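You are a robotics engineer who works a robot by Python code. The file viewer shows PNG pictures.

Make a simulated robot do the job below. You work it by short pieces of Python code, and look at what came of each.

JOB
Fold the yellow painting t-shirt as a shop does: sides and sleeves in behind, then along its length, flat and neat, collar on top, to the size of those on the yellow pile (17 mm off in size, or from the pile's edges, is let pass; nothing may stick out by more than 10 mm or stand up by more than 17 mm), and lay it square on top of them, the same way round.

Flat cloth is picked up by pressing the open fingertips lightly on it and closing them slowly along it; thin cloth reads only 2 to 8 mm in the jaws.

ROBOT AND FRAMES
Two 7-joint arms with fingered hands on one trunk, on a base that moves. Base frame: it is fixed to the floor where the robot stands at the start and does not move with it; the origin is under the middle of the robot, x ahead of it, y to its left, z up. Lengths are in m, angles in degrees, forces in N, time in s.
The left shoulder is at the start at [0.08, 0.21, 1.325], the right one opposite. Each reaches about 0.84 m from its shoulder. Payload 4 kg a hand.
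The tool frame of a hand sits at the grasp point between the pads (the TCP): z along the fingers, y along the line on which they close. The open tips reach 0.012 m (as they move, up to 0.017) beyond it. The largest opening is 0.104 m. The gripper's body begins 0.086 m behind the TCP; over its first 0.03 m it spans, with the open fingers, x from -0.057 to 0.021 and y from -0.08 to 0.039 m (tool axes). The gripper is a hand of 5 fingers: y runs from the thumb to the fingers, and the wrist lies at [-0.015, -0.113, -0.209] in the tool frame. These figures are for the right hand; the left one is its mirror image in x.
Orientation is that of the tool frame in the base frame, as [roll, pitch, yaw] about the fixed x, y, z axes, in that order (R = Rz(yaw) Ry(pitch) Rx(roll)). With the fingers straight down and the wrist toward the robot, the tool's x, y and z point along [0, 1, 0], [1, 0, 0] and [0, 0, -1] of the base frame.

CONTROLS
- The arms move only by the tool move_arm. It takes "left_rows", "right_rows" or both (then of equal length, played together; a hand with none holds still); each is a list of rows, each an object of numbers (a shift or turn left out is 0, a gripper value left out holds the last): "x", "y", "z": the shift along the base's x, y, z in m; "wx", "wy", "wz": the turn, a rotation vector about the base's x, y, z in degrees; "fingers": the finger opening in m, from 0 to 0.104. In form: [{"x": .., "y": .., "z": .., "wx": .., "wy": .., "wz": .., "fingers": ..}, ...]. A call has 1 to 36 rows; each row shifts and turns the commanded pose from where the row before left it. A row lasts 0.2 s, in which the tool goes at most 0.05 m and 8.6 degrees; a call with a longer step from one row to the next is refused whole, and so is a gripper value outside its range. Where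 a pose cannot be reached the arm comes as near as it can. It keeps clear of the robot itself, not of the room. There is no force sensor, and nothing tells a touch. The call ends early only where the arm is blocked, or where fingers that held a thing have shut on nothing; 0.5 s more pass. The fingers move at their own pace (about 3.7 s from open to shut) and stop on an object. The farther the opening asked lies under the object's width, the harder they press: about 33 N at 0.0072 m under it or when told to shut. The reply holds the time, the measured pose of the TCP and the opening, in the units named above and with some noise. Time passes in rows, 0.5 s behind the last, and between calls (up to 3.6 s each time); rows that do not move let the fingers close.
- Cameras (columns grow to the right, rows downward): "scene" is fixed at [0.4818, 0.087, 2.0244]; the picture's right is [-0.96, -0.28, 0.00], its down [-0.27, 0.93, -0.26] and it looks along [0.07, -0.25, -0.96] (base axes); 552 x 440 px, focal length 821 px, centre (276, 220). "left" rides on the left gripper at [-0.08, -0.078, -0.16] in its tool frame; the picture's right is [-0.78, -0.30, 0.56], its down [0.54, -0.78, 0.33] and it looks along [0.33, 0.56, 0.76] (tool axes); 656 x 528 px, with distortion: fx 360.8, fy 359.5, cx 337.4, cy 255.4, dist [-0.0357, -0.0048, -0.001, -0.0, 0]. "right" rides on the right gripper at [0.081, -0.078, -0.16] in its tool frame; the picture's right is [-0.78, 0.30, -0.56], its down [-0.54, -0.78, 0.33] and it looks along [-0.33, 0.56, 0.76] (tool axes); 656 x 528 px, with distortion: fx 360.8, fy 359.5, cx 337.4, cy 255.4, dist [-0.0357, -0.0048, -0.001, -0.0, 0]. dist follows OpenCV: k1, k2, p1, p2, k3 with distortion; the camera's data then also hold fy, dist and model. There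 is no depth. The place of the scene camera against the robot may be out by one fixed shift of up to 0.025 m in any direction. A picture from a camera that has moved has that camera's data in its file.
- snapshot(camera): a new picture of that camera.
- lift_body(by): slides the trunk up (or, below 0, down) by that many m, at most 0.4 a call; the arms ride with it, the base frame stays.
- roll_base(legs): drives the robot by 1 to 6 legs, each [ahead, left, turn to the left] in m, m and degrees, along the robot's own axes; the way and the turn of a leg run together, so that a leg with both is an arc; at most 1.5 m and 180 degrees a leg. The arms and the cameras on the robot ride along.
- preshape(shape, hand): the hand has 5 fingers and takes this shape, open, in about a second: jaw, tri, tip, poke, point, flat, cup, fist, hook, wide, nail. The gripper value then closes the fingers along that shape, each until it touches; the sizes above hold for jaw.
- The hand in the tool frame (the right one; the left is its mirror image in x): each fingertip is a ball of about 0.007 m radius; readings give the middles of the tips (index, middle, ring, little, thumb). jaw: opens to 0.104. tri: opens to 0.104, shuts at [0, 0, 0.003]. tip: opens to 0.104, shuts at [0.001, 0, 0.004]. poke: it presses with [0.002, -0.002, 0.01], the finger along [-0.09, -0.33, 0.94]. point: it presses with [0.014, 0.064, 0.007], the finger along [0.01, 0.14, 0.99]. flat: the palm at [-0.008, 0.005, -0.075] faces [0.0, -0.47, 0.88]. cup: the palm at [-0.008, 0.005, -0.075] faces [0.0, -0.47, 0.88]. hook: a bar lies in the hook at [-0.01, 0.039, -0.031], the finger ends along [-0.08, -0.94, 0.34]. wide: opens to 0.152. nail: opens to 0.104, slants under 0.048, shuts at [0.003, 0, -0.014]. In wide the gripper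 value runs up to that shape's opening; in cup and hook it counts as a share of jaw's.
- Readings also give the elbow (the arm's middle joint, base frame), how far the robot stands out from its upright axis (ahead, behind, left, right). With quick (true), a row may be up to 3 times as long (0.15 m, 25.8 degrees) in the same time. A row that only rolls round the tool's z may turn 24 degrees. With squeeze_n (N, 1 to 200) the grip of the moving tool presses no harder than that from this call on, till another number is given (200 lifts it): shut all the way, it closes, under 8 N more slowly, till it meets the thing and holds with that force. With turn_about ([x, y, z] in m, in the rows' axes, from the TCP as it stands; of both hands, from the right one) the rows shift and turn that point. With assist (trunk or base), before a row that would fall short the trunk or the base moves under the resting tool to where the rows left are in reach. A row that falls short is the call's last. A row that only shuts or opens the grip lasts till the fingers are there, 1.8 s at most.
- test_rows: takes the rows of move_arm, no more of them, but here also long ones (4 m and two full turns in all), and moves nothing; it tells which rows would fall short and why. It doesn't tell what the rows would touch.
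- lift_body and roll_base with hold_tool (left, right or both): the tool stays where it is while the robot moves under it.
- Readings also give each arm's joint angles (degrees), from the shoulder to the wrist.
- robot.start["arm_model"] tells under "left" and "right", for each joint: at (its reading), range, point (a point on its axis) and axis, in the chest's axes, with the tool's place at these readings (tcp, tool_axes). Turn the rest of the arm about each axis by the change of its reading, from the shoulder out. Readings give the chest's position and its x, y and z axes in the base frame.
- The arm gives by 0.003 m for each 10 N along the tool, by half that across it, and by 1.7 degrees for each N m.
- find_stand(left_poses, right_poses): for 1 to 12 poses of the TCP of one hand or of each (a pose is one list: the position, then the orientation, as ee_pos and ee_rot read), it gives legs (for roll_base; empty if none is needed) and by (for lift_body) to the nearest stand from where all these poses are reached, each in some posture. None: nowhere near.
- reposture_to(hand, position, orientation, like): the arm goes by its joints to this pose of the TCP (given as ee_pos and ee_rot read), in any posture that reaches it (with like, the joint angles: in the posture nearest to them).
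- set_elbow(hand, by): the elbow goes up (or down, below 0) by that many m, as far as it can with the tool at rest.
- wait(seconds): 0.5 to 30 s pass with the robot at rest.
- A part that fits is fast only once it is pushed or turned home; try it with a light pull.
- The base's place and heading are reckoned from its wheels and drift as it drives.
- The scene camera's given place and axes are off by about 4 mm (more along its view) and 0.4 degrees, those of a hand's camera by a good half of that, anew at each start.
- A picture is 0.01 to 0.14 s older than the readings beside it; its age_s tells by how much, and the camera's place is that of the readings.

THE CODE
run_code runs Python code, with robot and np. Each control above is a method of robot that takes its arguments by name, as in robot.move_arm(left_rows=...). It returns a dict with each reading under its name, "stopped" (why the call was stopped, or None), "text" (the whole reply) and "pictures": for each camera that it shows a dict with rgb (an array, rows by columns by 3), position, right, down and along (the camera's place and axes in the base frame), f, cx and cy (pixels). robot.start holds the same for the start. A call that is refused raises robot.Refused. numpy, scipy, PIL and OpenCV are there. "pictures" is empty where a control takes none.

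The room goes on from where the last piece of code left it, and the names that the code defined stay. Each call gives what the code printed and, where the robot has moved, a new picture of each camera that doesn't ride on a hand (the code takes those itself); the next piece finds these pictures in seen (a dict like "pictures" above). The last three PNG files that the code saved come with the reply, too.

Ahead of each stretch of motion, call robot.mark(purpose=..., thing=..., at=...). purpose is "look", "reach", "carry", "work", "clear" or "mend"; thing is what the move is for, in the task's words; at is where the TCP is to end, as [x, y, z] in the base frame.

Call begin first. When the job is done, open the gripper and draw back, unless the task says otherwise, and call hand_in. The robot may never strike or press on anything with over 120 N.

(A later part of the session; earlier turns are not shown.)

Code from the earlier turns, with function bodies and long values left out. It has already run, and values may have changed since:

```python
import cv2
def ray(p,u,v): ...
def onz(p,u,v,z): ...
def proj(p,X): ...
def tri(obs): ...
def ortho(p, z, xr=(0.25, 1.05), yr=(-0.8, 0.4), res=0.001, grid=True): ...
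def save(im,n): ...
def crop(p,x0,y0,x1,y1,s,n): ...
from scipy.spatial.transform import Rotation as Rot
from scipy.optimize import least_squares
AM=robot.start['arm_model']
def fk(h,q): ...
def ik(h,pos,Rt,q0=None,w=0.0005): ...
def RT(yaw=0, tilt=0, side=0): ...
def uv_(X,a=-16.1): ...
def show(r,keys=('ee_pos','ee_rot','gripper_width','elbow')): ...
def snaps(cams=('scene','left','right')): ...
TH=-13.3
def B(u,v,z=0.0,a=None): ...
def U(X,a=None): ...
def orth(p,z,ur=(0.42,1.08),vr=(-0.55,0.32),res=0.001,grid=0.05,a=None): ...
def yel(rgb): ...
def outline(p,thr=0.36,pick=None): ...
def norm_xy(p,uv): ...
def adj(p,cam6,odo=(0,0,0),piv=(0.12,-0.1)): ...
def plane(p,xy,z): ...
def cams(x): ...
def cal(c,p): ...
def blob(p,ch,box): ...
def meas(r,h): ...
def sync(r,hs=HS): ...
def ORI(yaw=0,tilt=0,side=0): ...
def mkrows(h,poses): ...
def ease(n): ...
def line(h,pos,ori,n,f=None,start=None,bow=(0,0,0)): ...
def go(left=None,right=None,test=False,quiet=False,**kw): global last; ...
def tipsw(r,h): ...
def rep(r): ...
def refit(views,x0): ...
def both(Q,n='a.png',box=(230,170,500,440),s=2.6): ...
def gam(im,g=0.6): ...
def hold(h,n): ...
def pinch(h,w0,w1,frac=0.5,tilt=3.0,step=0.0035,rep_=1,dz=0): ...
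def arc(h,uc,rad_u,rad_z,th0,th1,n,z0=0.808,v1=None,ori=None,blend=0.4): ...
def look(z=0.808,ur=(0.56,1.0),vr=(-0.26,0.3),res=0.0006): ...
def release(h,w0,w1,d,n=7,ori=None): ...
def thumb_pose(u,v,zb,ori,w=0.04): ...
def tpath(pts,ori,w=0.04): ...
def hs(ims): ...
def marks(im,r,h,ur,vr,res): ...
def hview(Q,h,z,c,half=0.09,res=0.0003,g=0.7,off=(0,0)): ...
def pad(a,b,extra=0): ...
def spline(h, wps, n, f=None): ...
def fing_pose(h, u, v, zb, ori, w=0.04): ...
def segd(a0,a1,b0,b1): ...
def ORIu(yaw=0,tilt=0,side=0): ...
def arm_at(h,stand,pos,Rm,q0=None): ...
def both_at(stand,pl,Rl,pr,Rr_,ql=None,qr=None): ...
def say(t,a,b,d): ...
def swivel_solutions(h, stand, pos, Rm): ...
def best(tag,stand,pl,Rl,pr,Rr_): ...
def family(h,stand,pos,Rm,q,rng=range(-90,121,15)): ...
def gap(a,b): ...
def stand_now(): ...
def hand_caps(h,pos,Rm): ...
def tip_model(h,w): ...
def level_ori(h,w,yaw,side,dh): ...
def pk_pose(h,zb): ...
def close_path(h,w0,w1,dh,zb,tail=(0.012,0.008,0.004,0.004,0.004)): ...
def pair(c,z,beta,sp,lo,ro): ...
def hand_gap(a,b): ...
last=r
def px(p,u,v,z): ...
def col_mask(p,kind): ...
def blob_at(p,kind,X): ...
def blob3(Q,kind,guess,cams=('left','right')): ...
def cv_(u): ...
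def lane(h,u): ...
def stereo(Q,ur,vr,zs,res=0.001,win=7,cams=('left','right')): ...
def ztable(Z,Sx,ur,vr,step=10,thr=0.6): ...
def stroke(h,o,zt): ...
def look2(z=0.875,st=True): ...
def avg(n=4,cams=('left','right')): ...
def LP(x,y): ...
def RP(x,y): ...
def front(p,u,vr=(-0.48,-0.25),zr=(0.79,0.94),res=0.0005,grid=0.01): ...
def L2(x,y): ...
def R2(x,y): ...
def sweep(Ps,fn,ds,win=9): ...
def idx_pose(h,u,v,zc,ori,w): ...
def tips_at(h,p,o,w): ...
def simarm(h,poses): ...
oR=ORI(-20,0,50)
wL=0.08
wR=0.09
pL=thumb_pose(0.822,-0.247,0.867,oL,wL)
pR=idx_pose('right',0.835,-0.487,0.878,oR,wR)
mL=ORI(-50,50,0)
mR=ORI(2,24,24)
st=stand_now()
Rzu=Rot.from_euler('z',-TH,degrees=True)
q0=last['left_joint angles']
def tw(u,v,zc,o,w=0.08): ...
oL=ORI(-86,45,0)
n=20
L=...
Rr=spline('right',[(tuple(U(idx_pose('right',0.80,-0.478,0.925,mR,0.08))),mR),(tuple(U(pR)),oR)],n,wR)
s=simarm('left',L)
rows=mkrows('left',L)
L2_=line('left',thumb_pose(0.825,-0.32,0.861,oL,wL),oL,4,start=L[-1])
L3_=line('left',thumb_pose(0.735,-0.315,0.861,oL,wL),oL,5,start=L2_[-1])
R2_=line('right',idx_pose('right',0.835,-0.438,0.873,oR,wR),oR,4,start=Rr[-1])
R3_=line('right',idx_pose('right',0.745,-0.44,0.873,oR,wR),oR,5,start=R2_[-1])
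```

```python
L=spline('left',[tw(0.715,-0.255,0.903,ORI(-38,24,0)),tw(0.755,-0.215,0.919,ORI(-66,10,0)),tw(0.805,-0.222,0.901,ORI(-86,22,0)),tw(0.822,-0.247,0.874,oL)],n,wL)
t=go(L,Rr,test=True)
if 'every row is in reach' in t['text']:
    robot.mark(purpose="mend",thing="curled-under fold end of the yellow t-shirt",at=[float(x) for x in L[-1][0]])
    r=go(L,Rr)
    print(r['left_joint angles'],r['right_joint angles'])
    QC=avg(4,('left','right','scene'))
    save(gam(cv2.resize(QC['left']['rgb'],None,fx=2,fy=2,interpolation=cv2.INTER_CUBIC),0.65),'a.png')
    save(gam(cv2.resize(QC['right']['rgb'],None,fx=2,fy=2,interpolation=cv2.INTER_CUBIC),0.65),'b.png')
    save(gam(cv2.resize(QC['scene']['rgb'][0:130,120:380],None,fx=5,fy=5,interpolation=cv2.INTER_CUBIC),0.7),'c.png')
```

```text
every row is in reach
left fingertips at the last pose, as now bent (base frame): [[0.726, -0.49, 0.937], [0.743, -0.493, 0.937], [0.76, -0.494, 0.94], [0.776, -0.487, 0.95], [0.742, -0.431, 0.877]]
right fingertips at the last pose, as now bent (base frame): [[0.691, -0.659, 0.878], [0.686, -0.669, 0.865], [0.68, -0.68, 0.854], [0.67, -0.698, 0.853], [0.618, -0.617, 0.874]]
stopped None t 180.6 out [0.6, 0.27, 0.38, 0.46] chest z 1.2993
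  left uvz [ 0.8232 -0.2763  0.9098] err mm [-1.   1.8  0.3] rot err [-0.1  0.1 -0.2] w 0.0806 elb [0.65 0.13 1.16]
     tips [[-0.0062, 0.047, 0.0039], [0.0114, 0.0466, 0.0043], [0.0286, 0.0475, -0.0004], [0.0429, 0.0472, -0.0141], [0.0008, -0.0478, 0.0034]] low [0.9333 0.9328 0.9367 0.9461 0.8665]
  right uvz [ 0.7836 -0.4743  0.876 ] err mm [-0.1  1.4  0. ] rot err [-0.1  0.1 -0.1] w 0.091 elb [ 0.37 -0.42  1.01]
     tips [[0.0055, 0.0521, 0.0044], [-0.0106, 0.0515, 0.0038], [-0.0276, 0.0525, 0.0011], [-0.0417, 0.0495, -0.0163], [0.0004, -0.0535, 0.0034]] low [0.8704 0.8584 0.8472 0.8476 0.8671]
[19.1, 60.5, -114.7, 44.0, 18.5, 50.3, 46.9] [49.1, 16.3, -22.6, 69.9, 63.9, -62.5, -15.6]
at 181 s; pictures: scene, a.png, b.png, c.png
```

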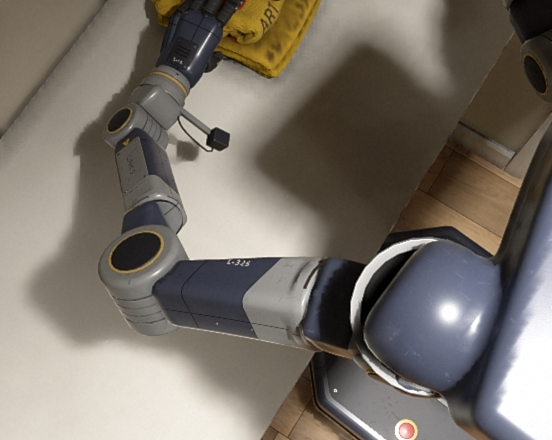

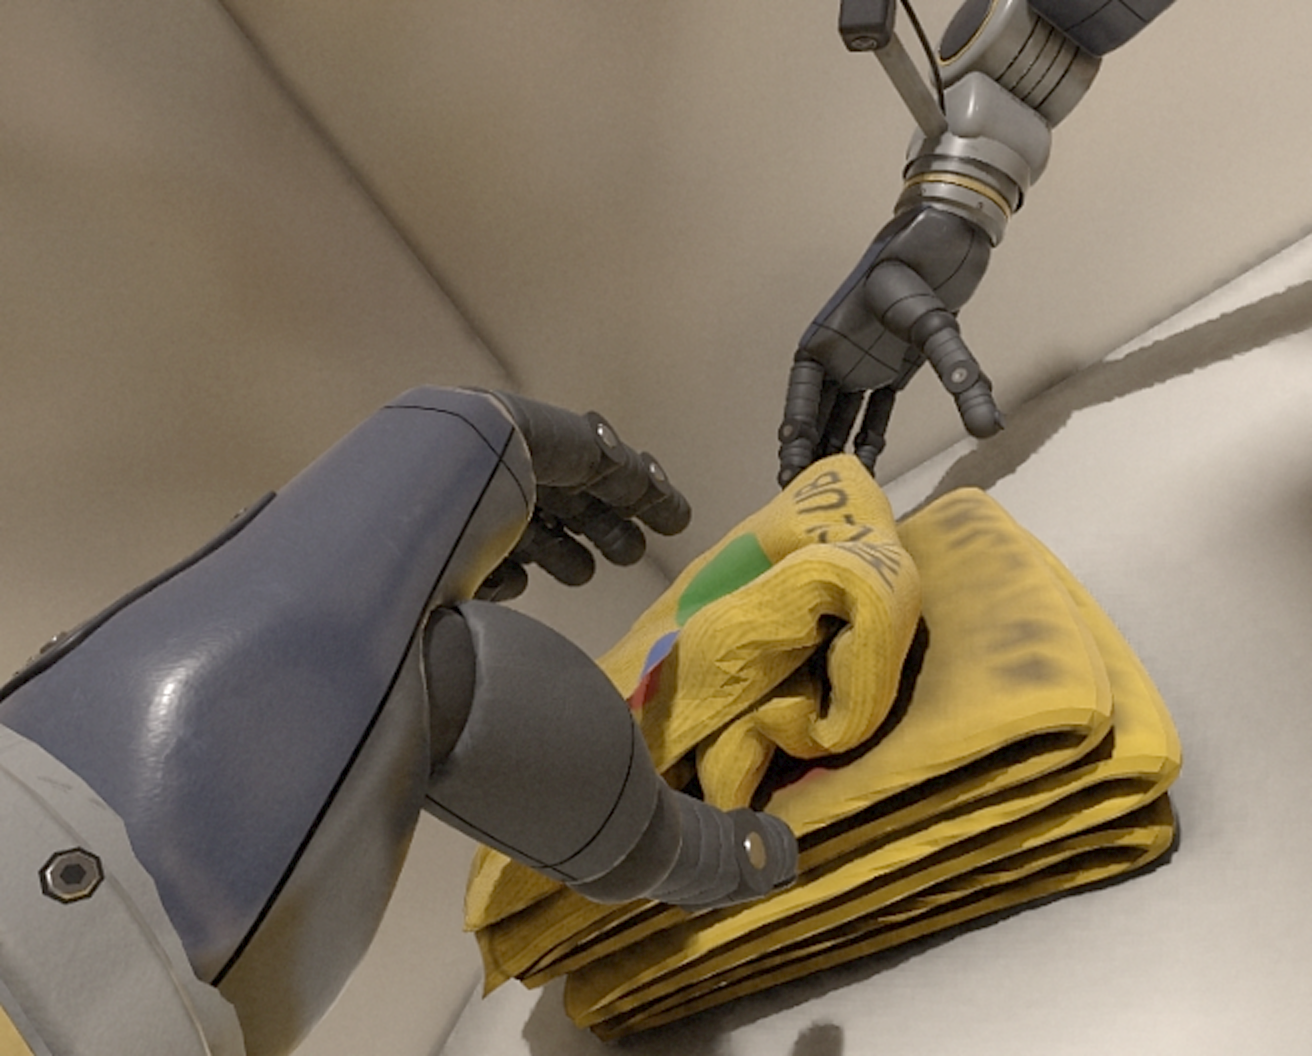

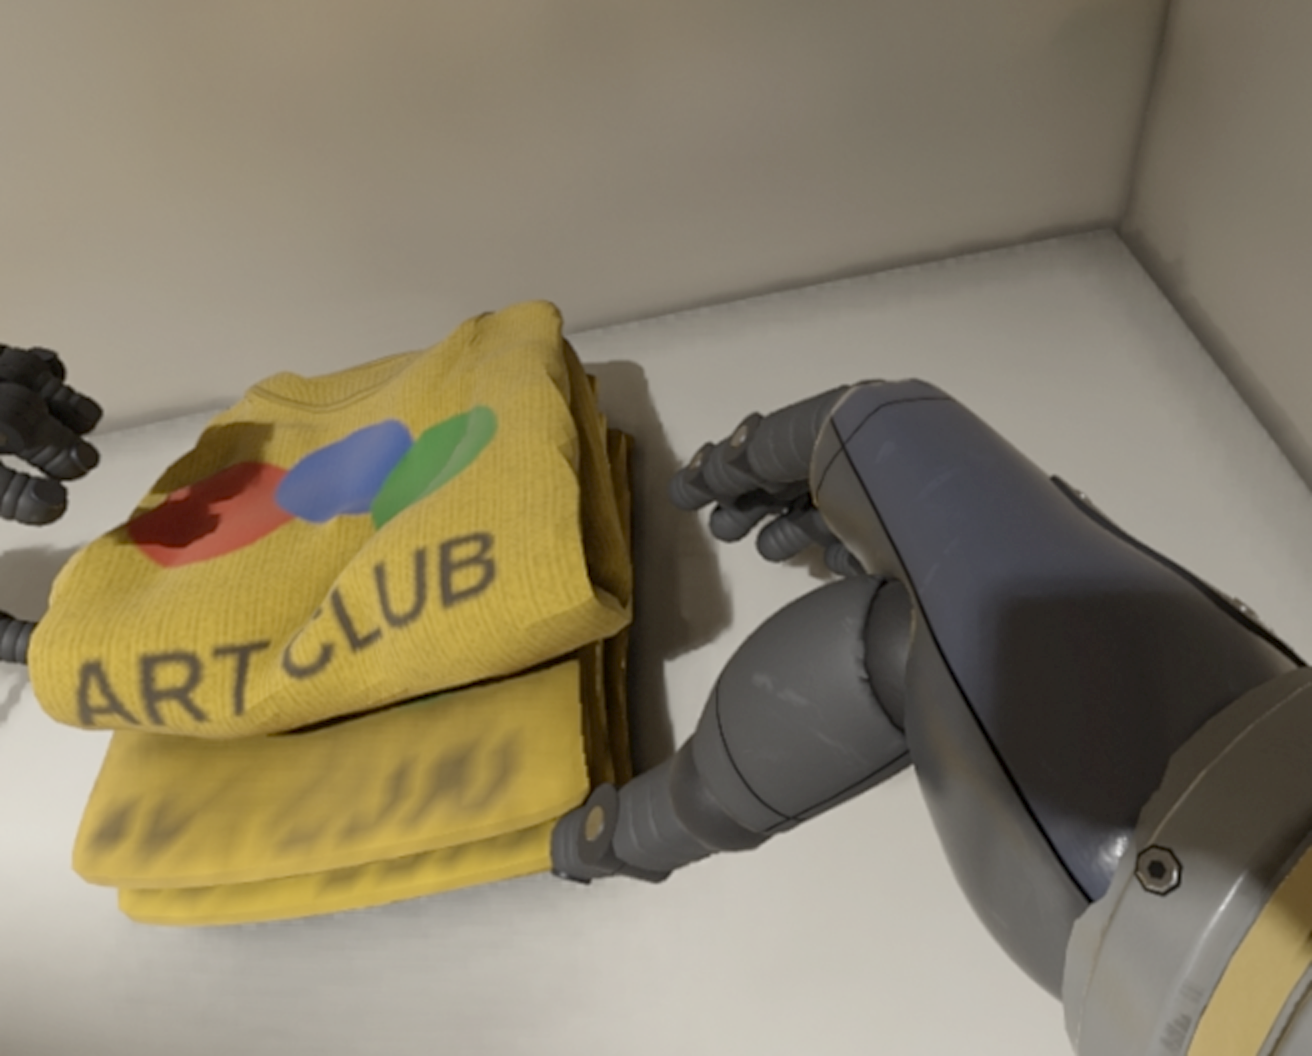

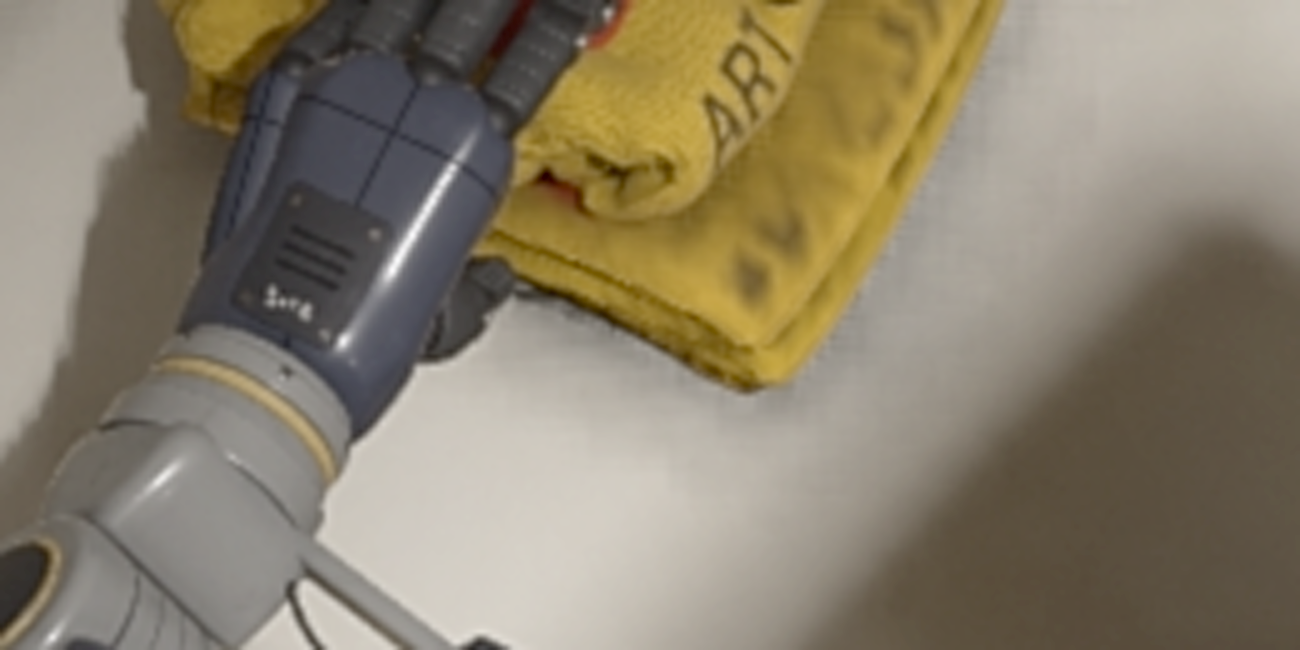

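```python
PC={h:cal(h,QC[h]) for h in QC}
def sidev(p,v,ur=(0.73,0.98),zr=(0.80,0.93),res=0.0002,grid=0.01,flip=False):
    us=np.arange(ur[1],ur[0],-res); zs=np.arange(zr[1],zr[0],-res)
    if flip: us=us[::-1]
    Uu,Zz=np.meshgrid(us,zs); X=B(Uu.ravel(),np.full(Uu.size,v),Zz.ravel()).T; uv=proj(p,X).reshape(Uu.shape+(2,)).astype(np.float32)
    im=gam(cv2.remap(p['rgb'],uv[...,0],uv[...,1],cv2.INTER_CUBIC),0.6).copy(); ov=im.copy()
    for z in np.arange(np.ceil(zr[0]/grid)*grid,zr[1],grid):
        r=int(round((zr[1]-z)/res)); cv2.line(ov,(0,r),(im.shape[1],r),(0,90,255),1)
        for I in(im,ov): cv2.putText(I,'%.2f'%z,(2,r-2),0,0.4,(255,0,0),1)
    for x in np.arange(np.ceil(ur[0]/grid)*grid,ur[1],grid):
        c=int(np.argmin(abs(us-x))); cv2.line(ov,(c,0),(c,im.shape[0]),(0,90,255),1)
        for I in(im,ov): cv2.putText(I,'%.2f'%x,(c+2,12),0,0.4,(255,0,0),1)
    return cv2.addWeighted(im,0.82,ov,0.18,0)
save(sidev(PC['left'],-0.290),'a.png')
save(gam(cv2.resize(QC['left']['rgb'][255:425,305:475],None,fx=7,fy=7,interpolation=cv2.INTER_CUBIC),0.55),'b.png')
save(gam(cv2.resize(QC['right']['rgb'][135:375,220:360],None,fx=5,fy=5,interpolation=cv2.INTER_CUBIC),0.5),'c.png')
print(U(PC['left']['position']),U(PC['right']['position']))
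```

```text
[ 0.73247294 -0.11957133  0.96795497] [ 0.68182864 -0.51450983  1.04226887]
at 181 s; pictures: a.png, b.png, c.png
```

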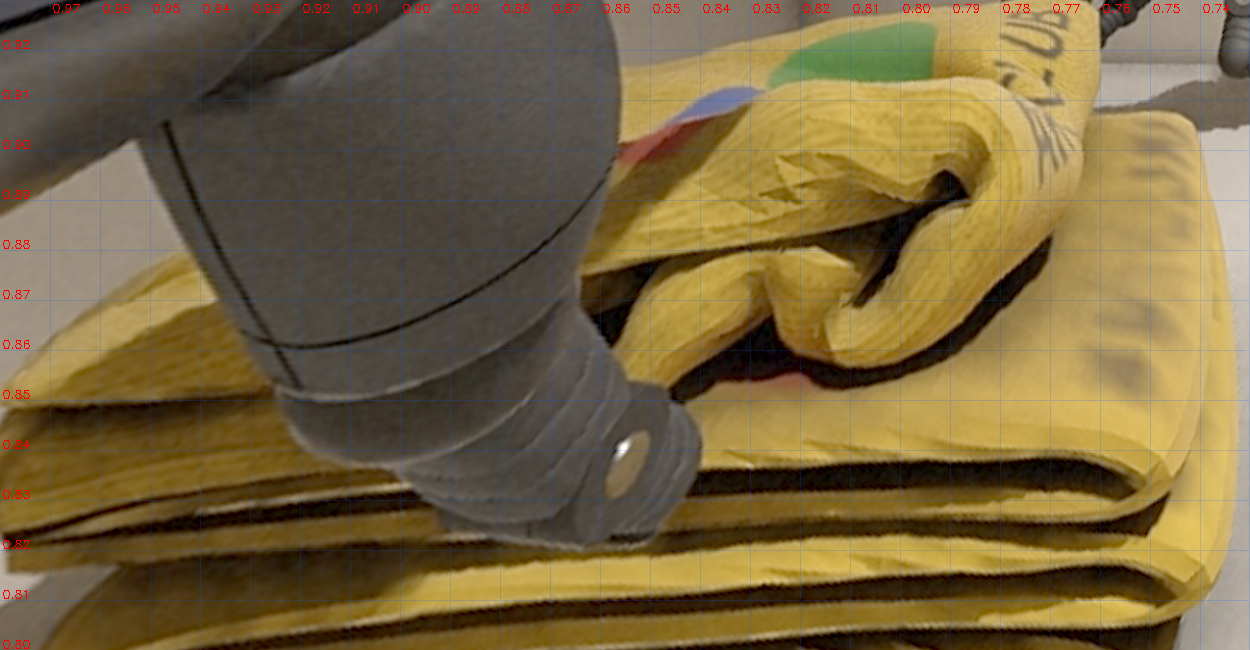

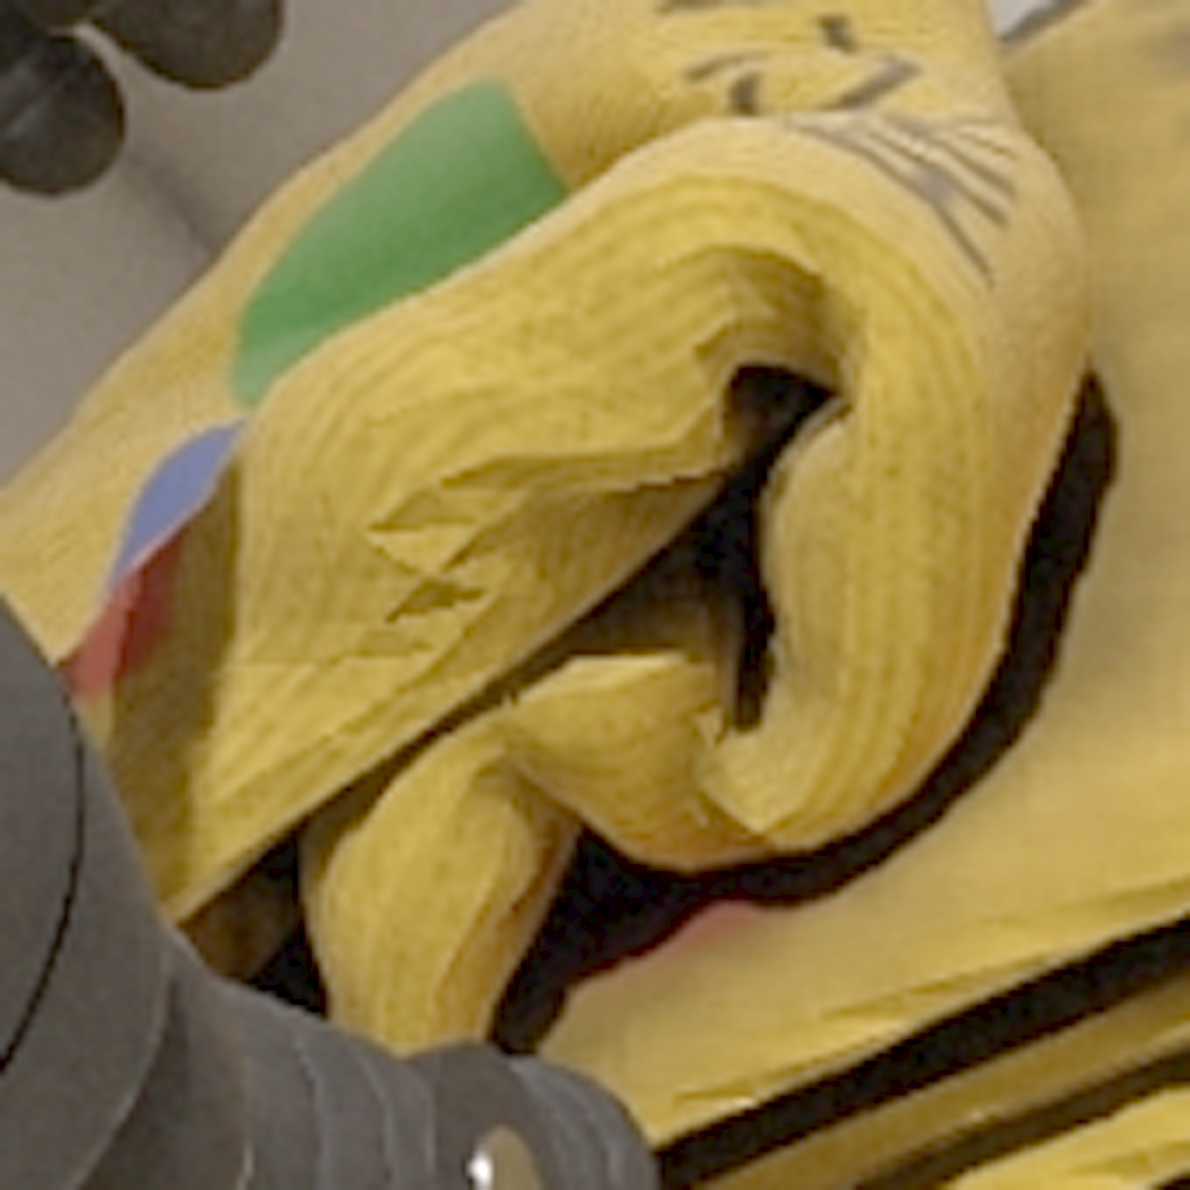

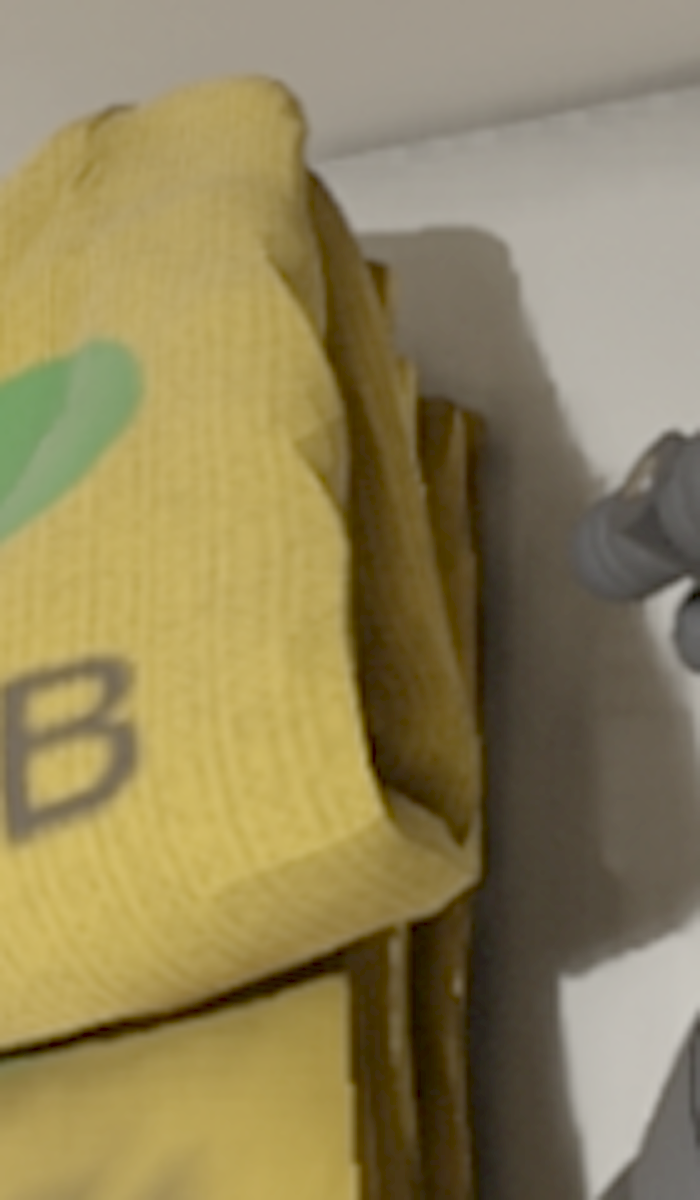

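```python
robot.mark(purpose="mend",thing="loop at the fold end of the yellow t-shirt",at=[float(x) for x in B(0.77,-0.43,0.88)])
r=robot.preshape(shape='tip',hand='right'); last=r
print(r['right_fingertips'],r['right_gripper_width'],U(np.array(r['right_ee_pos'])).round(4),r['stopped'])
Q=snaps(('left','right'))
save(gam(np.hstack([Q['left']['rgb'],Q['right']['rgb']]),0.65),'a.png')
PC={h:cal(h,QC[h]) for h in QC}
def RC(x,y): return (PC['right'],220+(x+0.5)/5-0.5,135+(y+0.5)/5-0.5)
X,e=tri([RC(388,815),LP(1049,328),L2(1118,378),R2(697,690)]); print('top corner',U(X).round(4),e)
X,e=tri([RC(478,880),L2(1148,455),R2(648,762)]); print('low corner',U(X).round(4),e)
for xy in ((370,770),(352,650),(348,540),(345,420),(325,320),(305,130)): print(xy,[U(onz(*RC(*xy),z)).round(3)[:2].tolist() for z in (0.875,0.89)])
for xy in ((480,760),(455,650),(425,520),(400,390),(360,260),(315,172)): print('low',xy,U(onz(*RC(*xy),0.86)).round(3))
```

```text
[[0.0012, 0.0561, 0.0037], [-0.0096, -0.0025, -0.0458], [-0.0249, -0.0081, -0.0498], [-0.0371, -0.0091, -0.0559], [0.0003, -0.0591, 0.0021]] 0.1014 [ 0.7836 -0.4745  0.8759] None
top corner [ 0.7884 -0.4604  0.8925] [0.0009, 0.0003, 0.0029, 0.0034]
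low corner [ 0.7995 -0.4622  0.8599] [0.0005, 0.002, 0.0023]
(370, 770) [[0.807, -0.453], [0.796, -0.458]]
(352, 650) [[0.827, -0.449], [0.814, -0.455]]
(348, 540) [[0.846, -0.448], [0.831, -0.454]]
(345, 420) [[0.87, -0.446], [0.853, -0.452]]
(325, 320) [[0.893, -0.442], [0.874, -0.448]]
(305, 130) [[0.945, -0.435], [0.921, -0.442]]
low (480, 760) [ 0.817 -0.462  0.86 ]
low (455, 650) [ 0.836 -0.458  0.86 ]
low (425, 520) [ 0.862 -0.454  0.86 ]
low (400, 390) [ 0.891 -0.449  0.86 ]
low (360, 260) [ 0.926 -0.441  0.86 ]
low (315, 172) [ 0.954 -0.431  0.86 ]
at 182 s; pictures: scene, a.png
```

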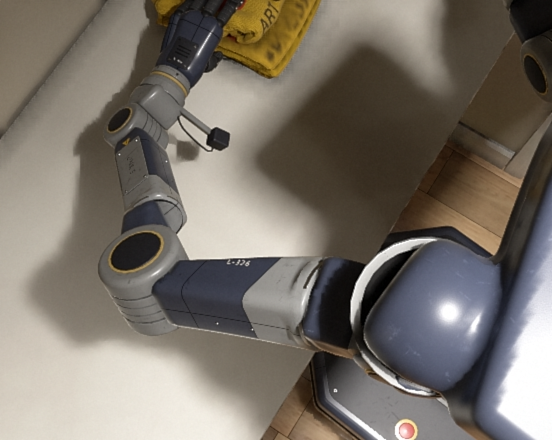

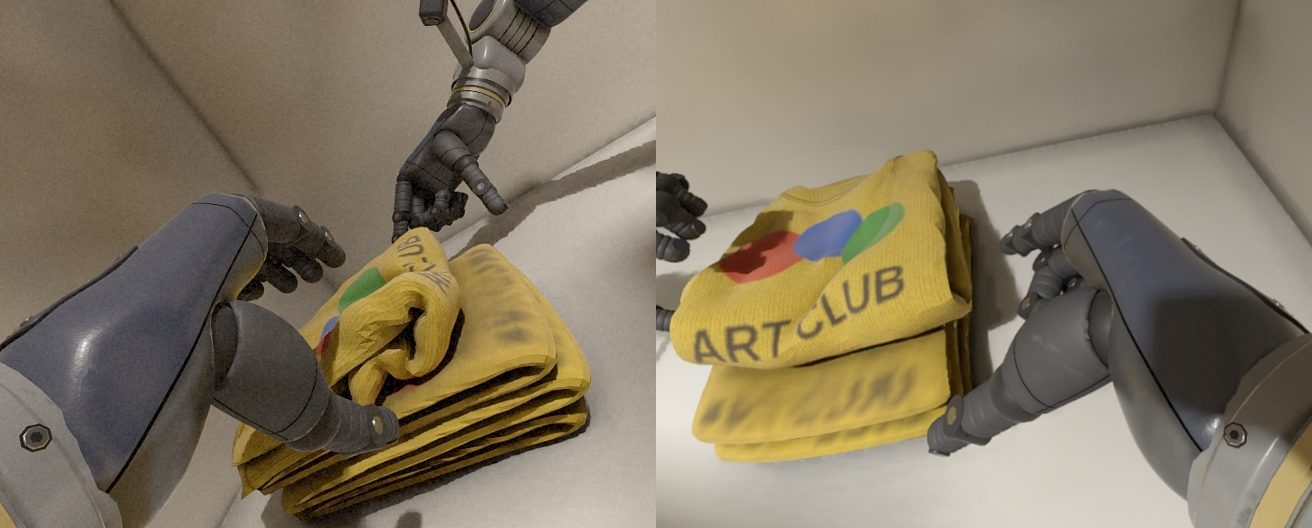

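```python
def ridx(u,v,z,o): return B(u,v,z)-o.apply([0.0012,0.0561,0.0037])
def lth(u,v,z,o): return B(u,v,z)-o.apply([0.0008,-0.0478,0.0034])
oL=ORI(-88,56,0); oR=ORI(-18,0,62)
L=line('left',lth(0.804,-0.276,0.884,oL),oL,5); Rr=line('right',ridx(0.812,-0.472,0.879,oR),oR,5)
La=line('left',lth(0.806,-0.328,0.878,oL),oL,5,start=L[-1]); Ra=line('right',ridx(0.812,-0.426,0.878,oR),oR,5,start=Rr[-1])
Lb=line('left',lth(0.75,-0.312,0.874,oL),oL,5,start=La[-1]); Rb=line('right',ridx(0.76,-0.416,0.876,oR),oR,5,start=Ra[-1])
print(simarm('left',L+La+Lb)[4::5]); print(simarm('right',Rr+Ra+Rb)[4::5]); print(min(hand_gap(a,b) for a,b in zip(L+La+Lb,Rr+Ra+Rb)))
t=go(L+La+Lb,Rr+Ra+Rb,test=True)
if 'every row is in reach' in t['text']:
    r=go(L,Rr)
    QD=avg(3,('left','right')); 
    save(sidev(cal('left',QD['left']),-0.295),'a.png')
    save(gam(cv2.resize(np.hstack([QD['left']['rgb'][150:500,200:600],QD['right']['rgb'][100:450,100:500]]),None,fx=1.9,fy=1.9,interpolation=cv2.INTER_CUBIC),0.6),'b.png')
```

```text
[(array([  15.,   55., -109.,   38.,   21.,   60.,   42.]), array([0.642, 0.106, 1.131]), array([ 0.811, -0.063,  0.948])), (array([   3.,   54., -104.,   28.,   24.,   60.,   42.]), array([0.643, 0.053, 1.126]), array([ 0.813, -0.115,  0.942])), (array([  16.,   51., -109.,   48.,   22.,   51.,   35.]), array([0.629, 0.109, 1.115]), array([ 0.757, -0.099,  0.938]))]
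[(array([ 51.,  14., -20.,  65.,  75., -70., -22.]), array([ 0.364, -0.412,  1.004]), array([ 0.59 , -0.606,  0.965])), (array([ 49.,   8., -22.,  72.,  74., -65., -20.]), array([ 0.348, -0.385,  1.   ]), array([ 0.59 , -0.56 ,  0.964])), (array([ 54.,  -1., -18.,  80.,  70., -73., -23.]), array([ 0.324, -0.342,  1.   ]), array([ 0.538, -0.55 ,  0.962]))]
0.11124615264861401
every row is in reach
left fingertips at the last pose, as now bent (base frame): [[0.64, -0.526, 0.953], [0.657, -0.529, 0.953], [0.674, -0.529, 0.955], [0.691, -0.521, 0.963], [0.657, -0.474, 0.875]]
right fingertips at the last pose, as now bent (base frame): [[0.643, -0.579, 0.876], [0.568, -0.589, 0.891], [0.558, -0.596, 0.879], [0.551, -0.605, 0.871], [0.544, -0.52, 0.876]]
stopped None t 183.0 out [0.58, 0.27, 0.36, 0.47] chest z 1.2993
  left uvz [ 0.8031 -0.2986  0.9258] err mm [-0.9  1.3  0.3] rot err [ 0.1  0.2 -0.1] w 0.0806 elb [0.64 0.11 1.13]
     tips [[-0.0062, 0.047, 0.0039], [0.0114, 0.0466, 0.0043], [0.0286, 0.0475, -0.0004], [0.0429, 0.0472, -0.0141], [0.0008, -0.0478, 0.0034]] low [0.9556 0.9549 0.9583 0.9656 0.8773]
  right uvz [ 0.7567 -0.4573  0.8803] err mm [-0.8  1.   0.6] rot err [ 0.1 -0.1 -0.2] w 0.1019 elb [ 0.36 -0.41  1.  ]
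     tips [[0.0, 0.0564, 0.0028], [-0.0093, -0.0031, -0.047], [-0.0254, -0.0069, -0.0559], [-0.0363, -0.0099, -0.0617], [0.0003, -0.0591, 0.0021]] low [0.872  0.8871 0.877  0.8701 0.8726]
at 183 s; pictures: scene, a.png, b.png
```

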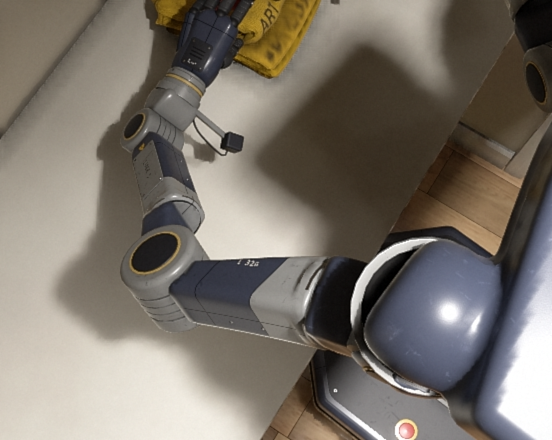

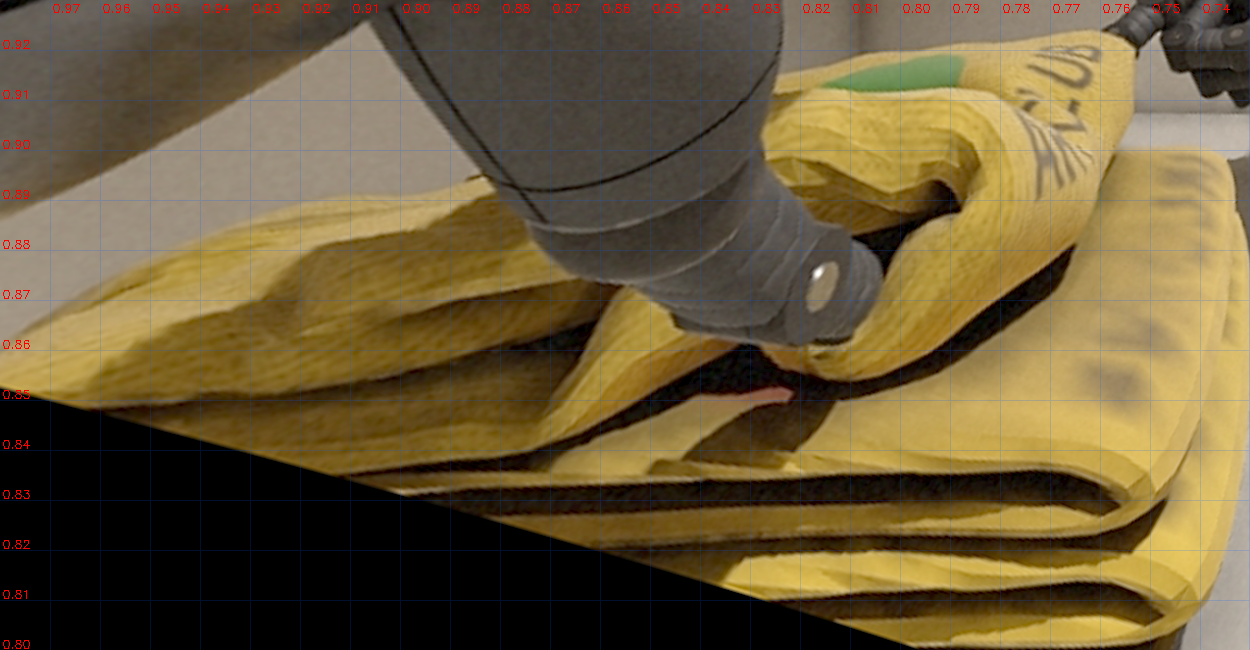

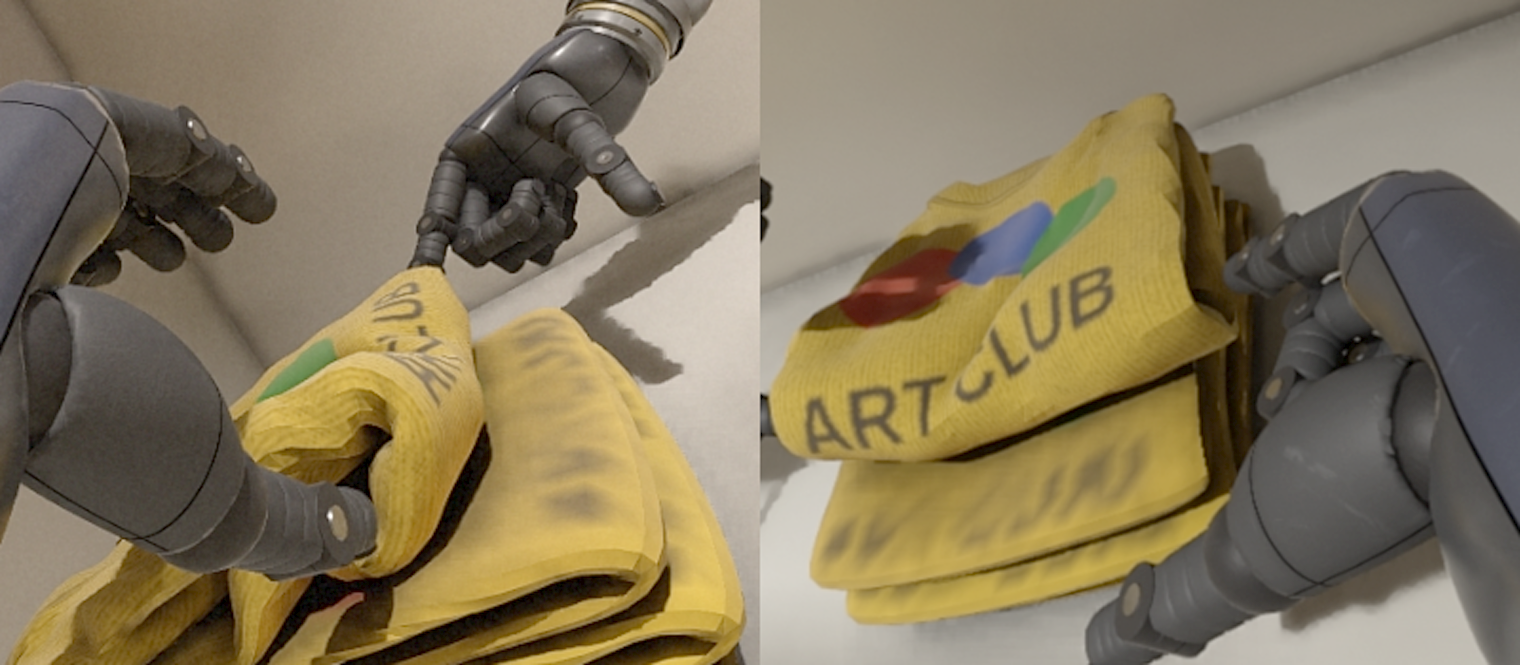

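```python
L=spline('left',[(tuple(U(lth(0.8065,-0.300,0.8805,oL))),oL),(tuple(U(lth(0.807,-0.330,0.878,oL))),oL)],8); Rr=line('right',ridx(0.813,-0.427,0.877,oR),oR,8)
r=go(L,Rr)
def look3(tag=None):
    Q=avg(3,('left','right','scene'))
    save(gam(cv2.resize(np.hstack([Q['left']['rgb'][150:528,200:620],Q['right']['rgb'][100:478,60:460]]),None,fx=1.9,fy=1.9,interpolation=cv2.INTER_CUBIC),0.6),'b.png')
    save(hs([gam(orth(cal(h,Q[h]),0.875,(0.70,1.0),(-0.48,-0.23),0.0005,0.02),0.65) for h in ('left','right','scene')]),'c.png')
    return Q
QE=look3(); save(sidev(cal('left',QE['left']),-0.295),'a.png')
```

```text
stopped None t 185.2 out [0.59, 0.27, 0.31, 0.43] chest z 1.2993
  left uvz [ 0.8058 -0.3528  0.9195] err mm [-1.3  1.1 -0. ] rot err [ 0.2  0.2 -0.1] w 0.0806 elb [0.64 0.06 1.12]
     tips [[-0.0062, 0.047, 0.0039], [0.0114, 0.0466, 0.0043], [0.0286, 0.0475, -0.0004], [0.0429, 0.0472, -0.0141], [0.0008, -0.0478, 0.0034]] low [0.9492 0.9486 0.9519 0.9593 0.8711]
  right uvz [ 0.7576 -0.4117  0.8776] err mm [-0.8  1.7 -0.1] rot err [ 0.   0.1 -0.1] w 0.1019 elb [ 0.35 -0.38  1.  ]
     tips [[0.0, 0.0564, 0.0028], [-0.0093, -0.0031, -0.047], [-0.0254, -0.0069, -0.0559], [-0.0363, -0.0099, -0.0617], [0.0003, -0.0591, 0.0021]] low [0.8692 0.8845 0.8744 0.8675 0.87  ]
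at 185 s; pictures: scene, b.png, c.png, a.png
```

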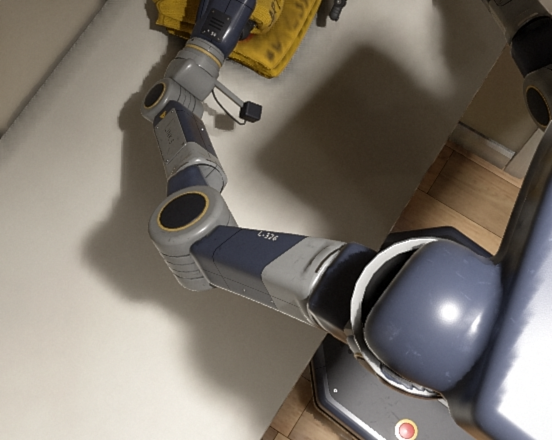

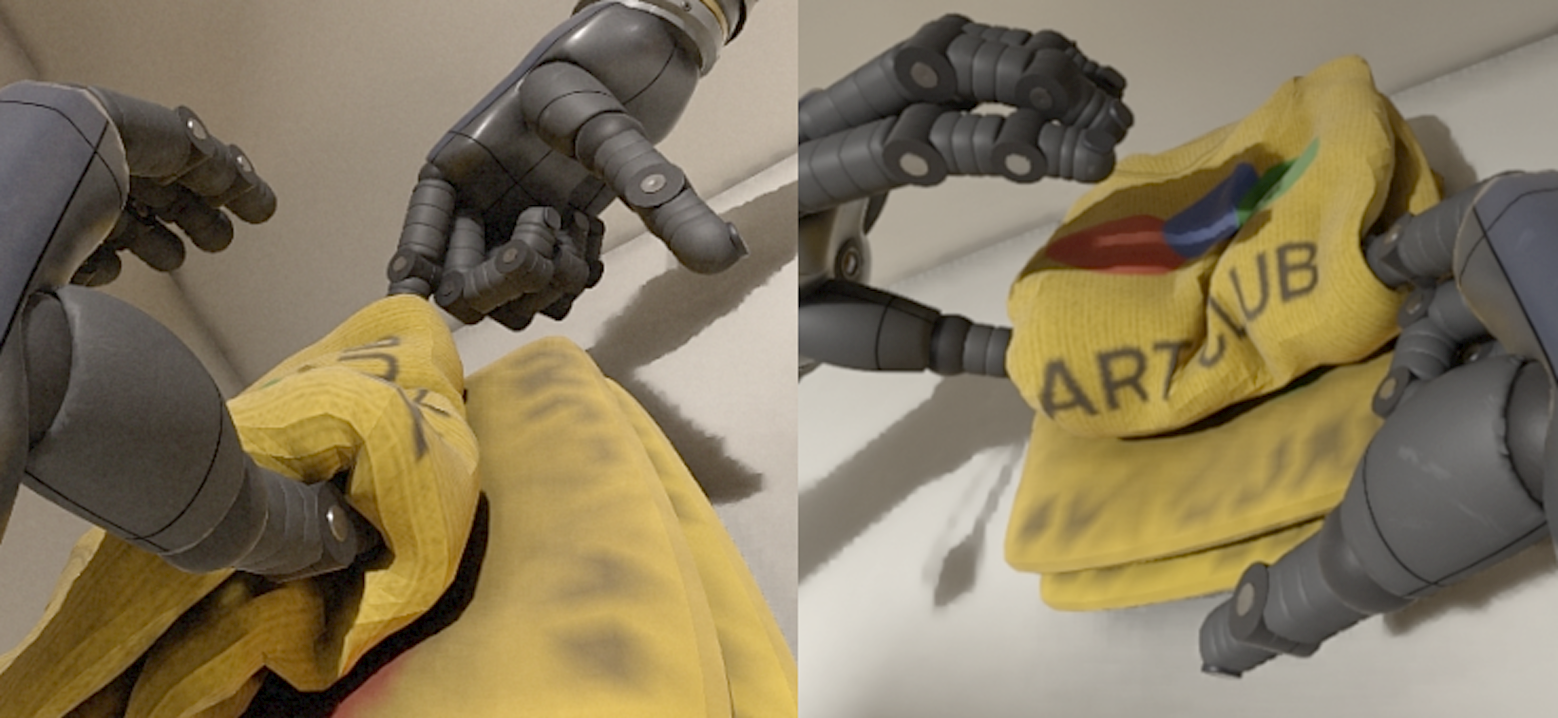

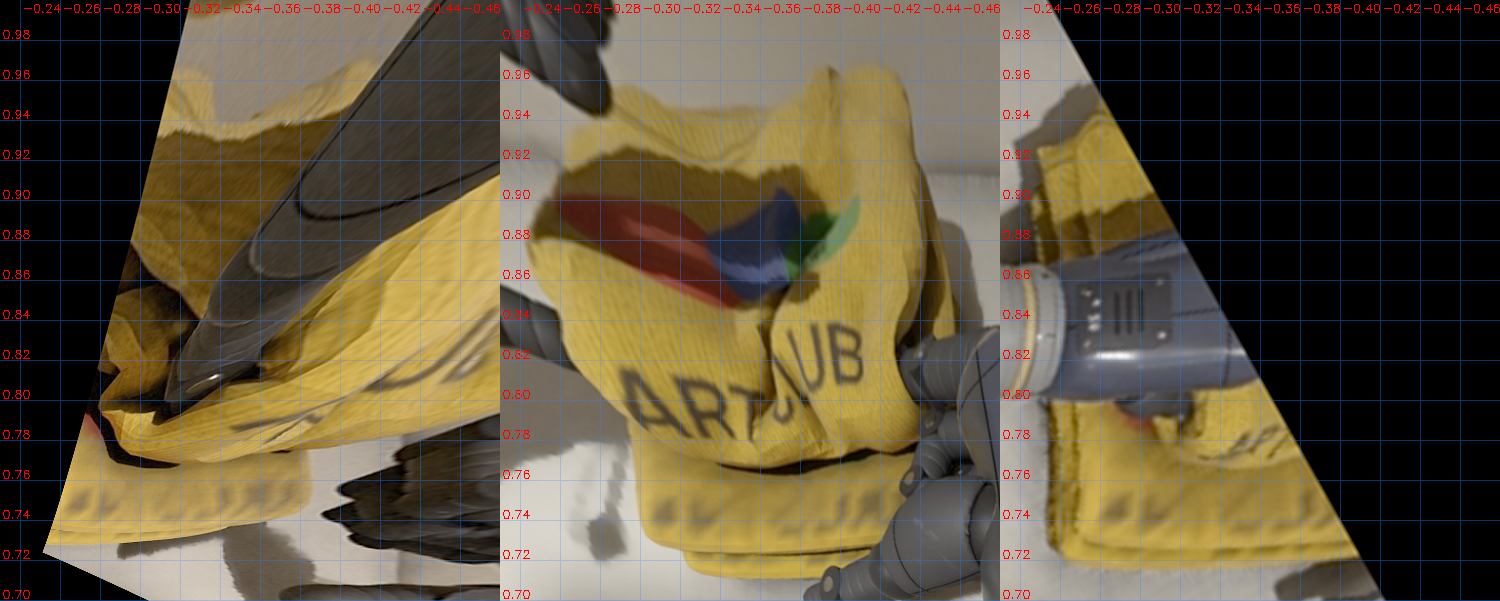

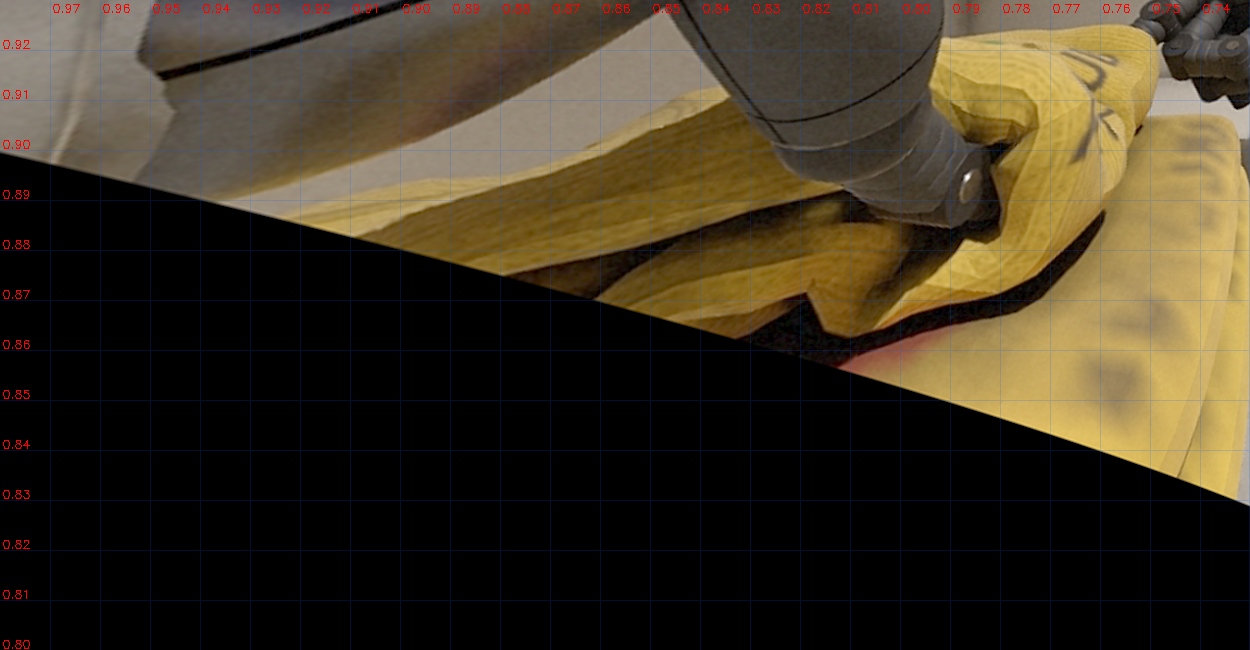

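```python
robot.mark(purpose="mend",thing="fold end of the yellow t-shirt, drawn out to the pile's near edge",at=[float(x) for x in lth(0.752,-0.300,0.874,oL)])
L=spline('left',[(tuple(U(lth(0.789,-0.324,0.877,oL))),oL),(tuple(U(lth(0.770,-0.311,0.876,oL))),oL)],9)
Rr=spline('right',[(tuple(U(ridx(0.795,-0.428,0.878,oR))),oR),(tuple(U(ridx(0.777,-0.433,0.878,oR))),oR)],9)
r=go(L,Rr)
QF=look3(); save(sidev(cal('left',QF['left']),-0.29,ur=(0.71,0.96)),'a.png')
```

```text
stopped None t 187.4 out [0.55, 0.27, 0.36, 0.44] chest z 1.2996
  left uvz [ 0.7691 -0.3329  0.9177] err mm [-0.9  2.   0.2] rot err [ 0.1  0.1 -0.1] w 0.0803 elb [0.63 0.1  1.12]
     tips [[-0.0062, 0.047, 0.0039], [0.0114, 0.0466, 0.0043], [0.0286, 0.0475, -0.0004], [0.0429, 0.0472, -0.0141], [0.0008, -0.0478, 0.0034]] low [0.9474 0.9469 0.9502 0.9576 0.8692]
  right uvz [ 0.7214 -0.4169  0.8785] err mm [-1.1  2.4 -0.2] rot err [ 0.   0.  -0.2] w 0.1019 elb [ 0.33 -0.36  1.  ]
     tips [[0.0, 0.0564, 0.0028], [-0.0093, -0.0031, -0.047], [-0.0254, -0.0069, -0.0559], [-0.0363, -0.0099, -0.0617], [0.0003, -0.0591, 0.0021]] low [0.8702 0.8854 0.8753 0.8684 0.8708]
at 187 s; pictures: scene, b.png, c.png, a.png
```

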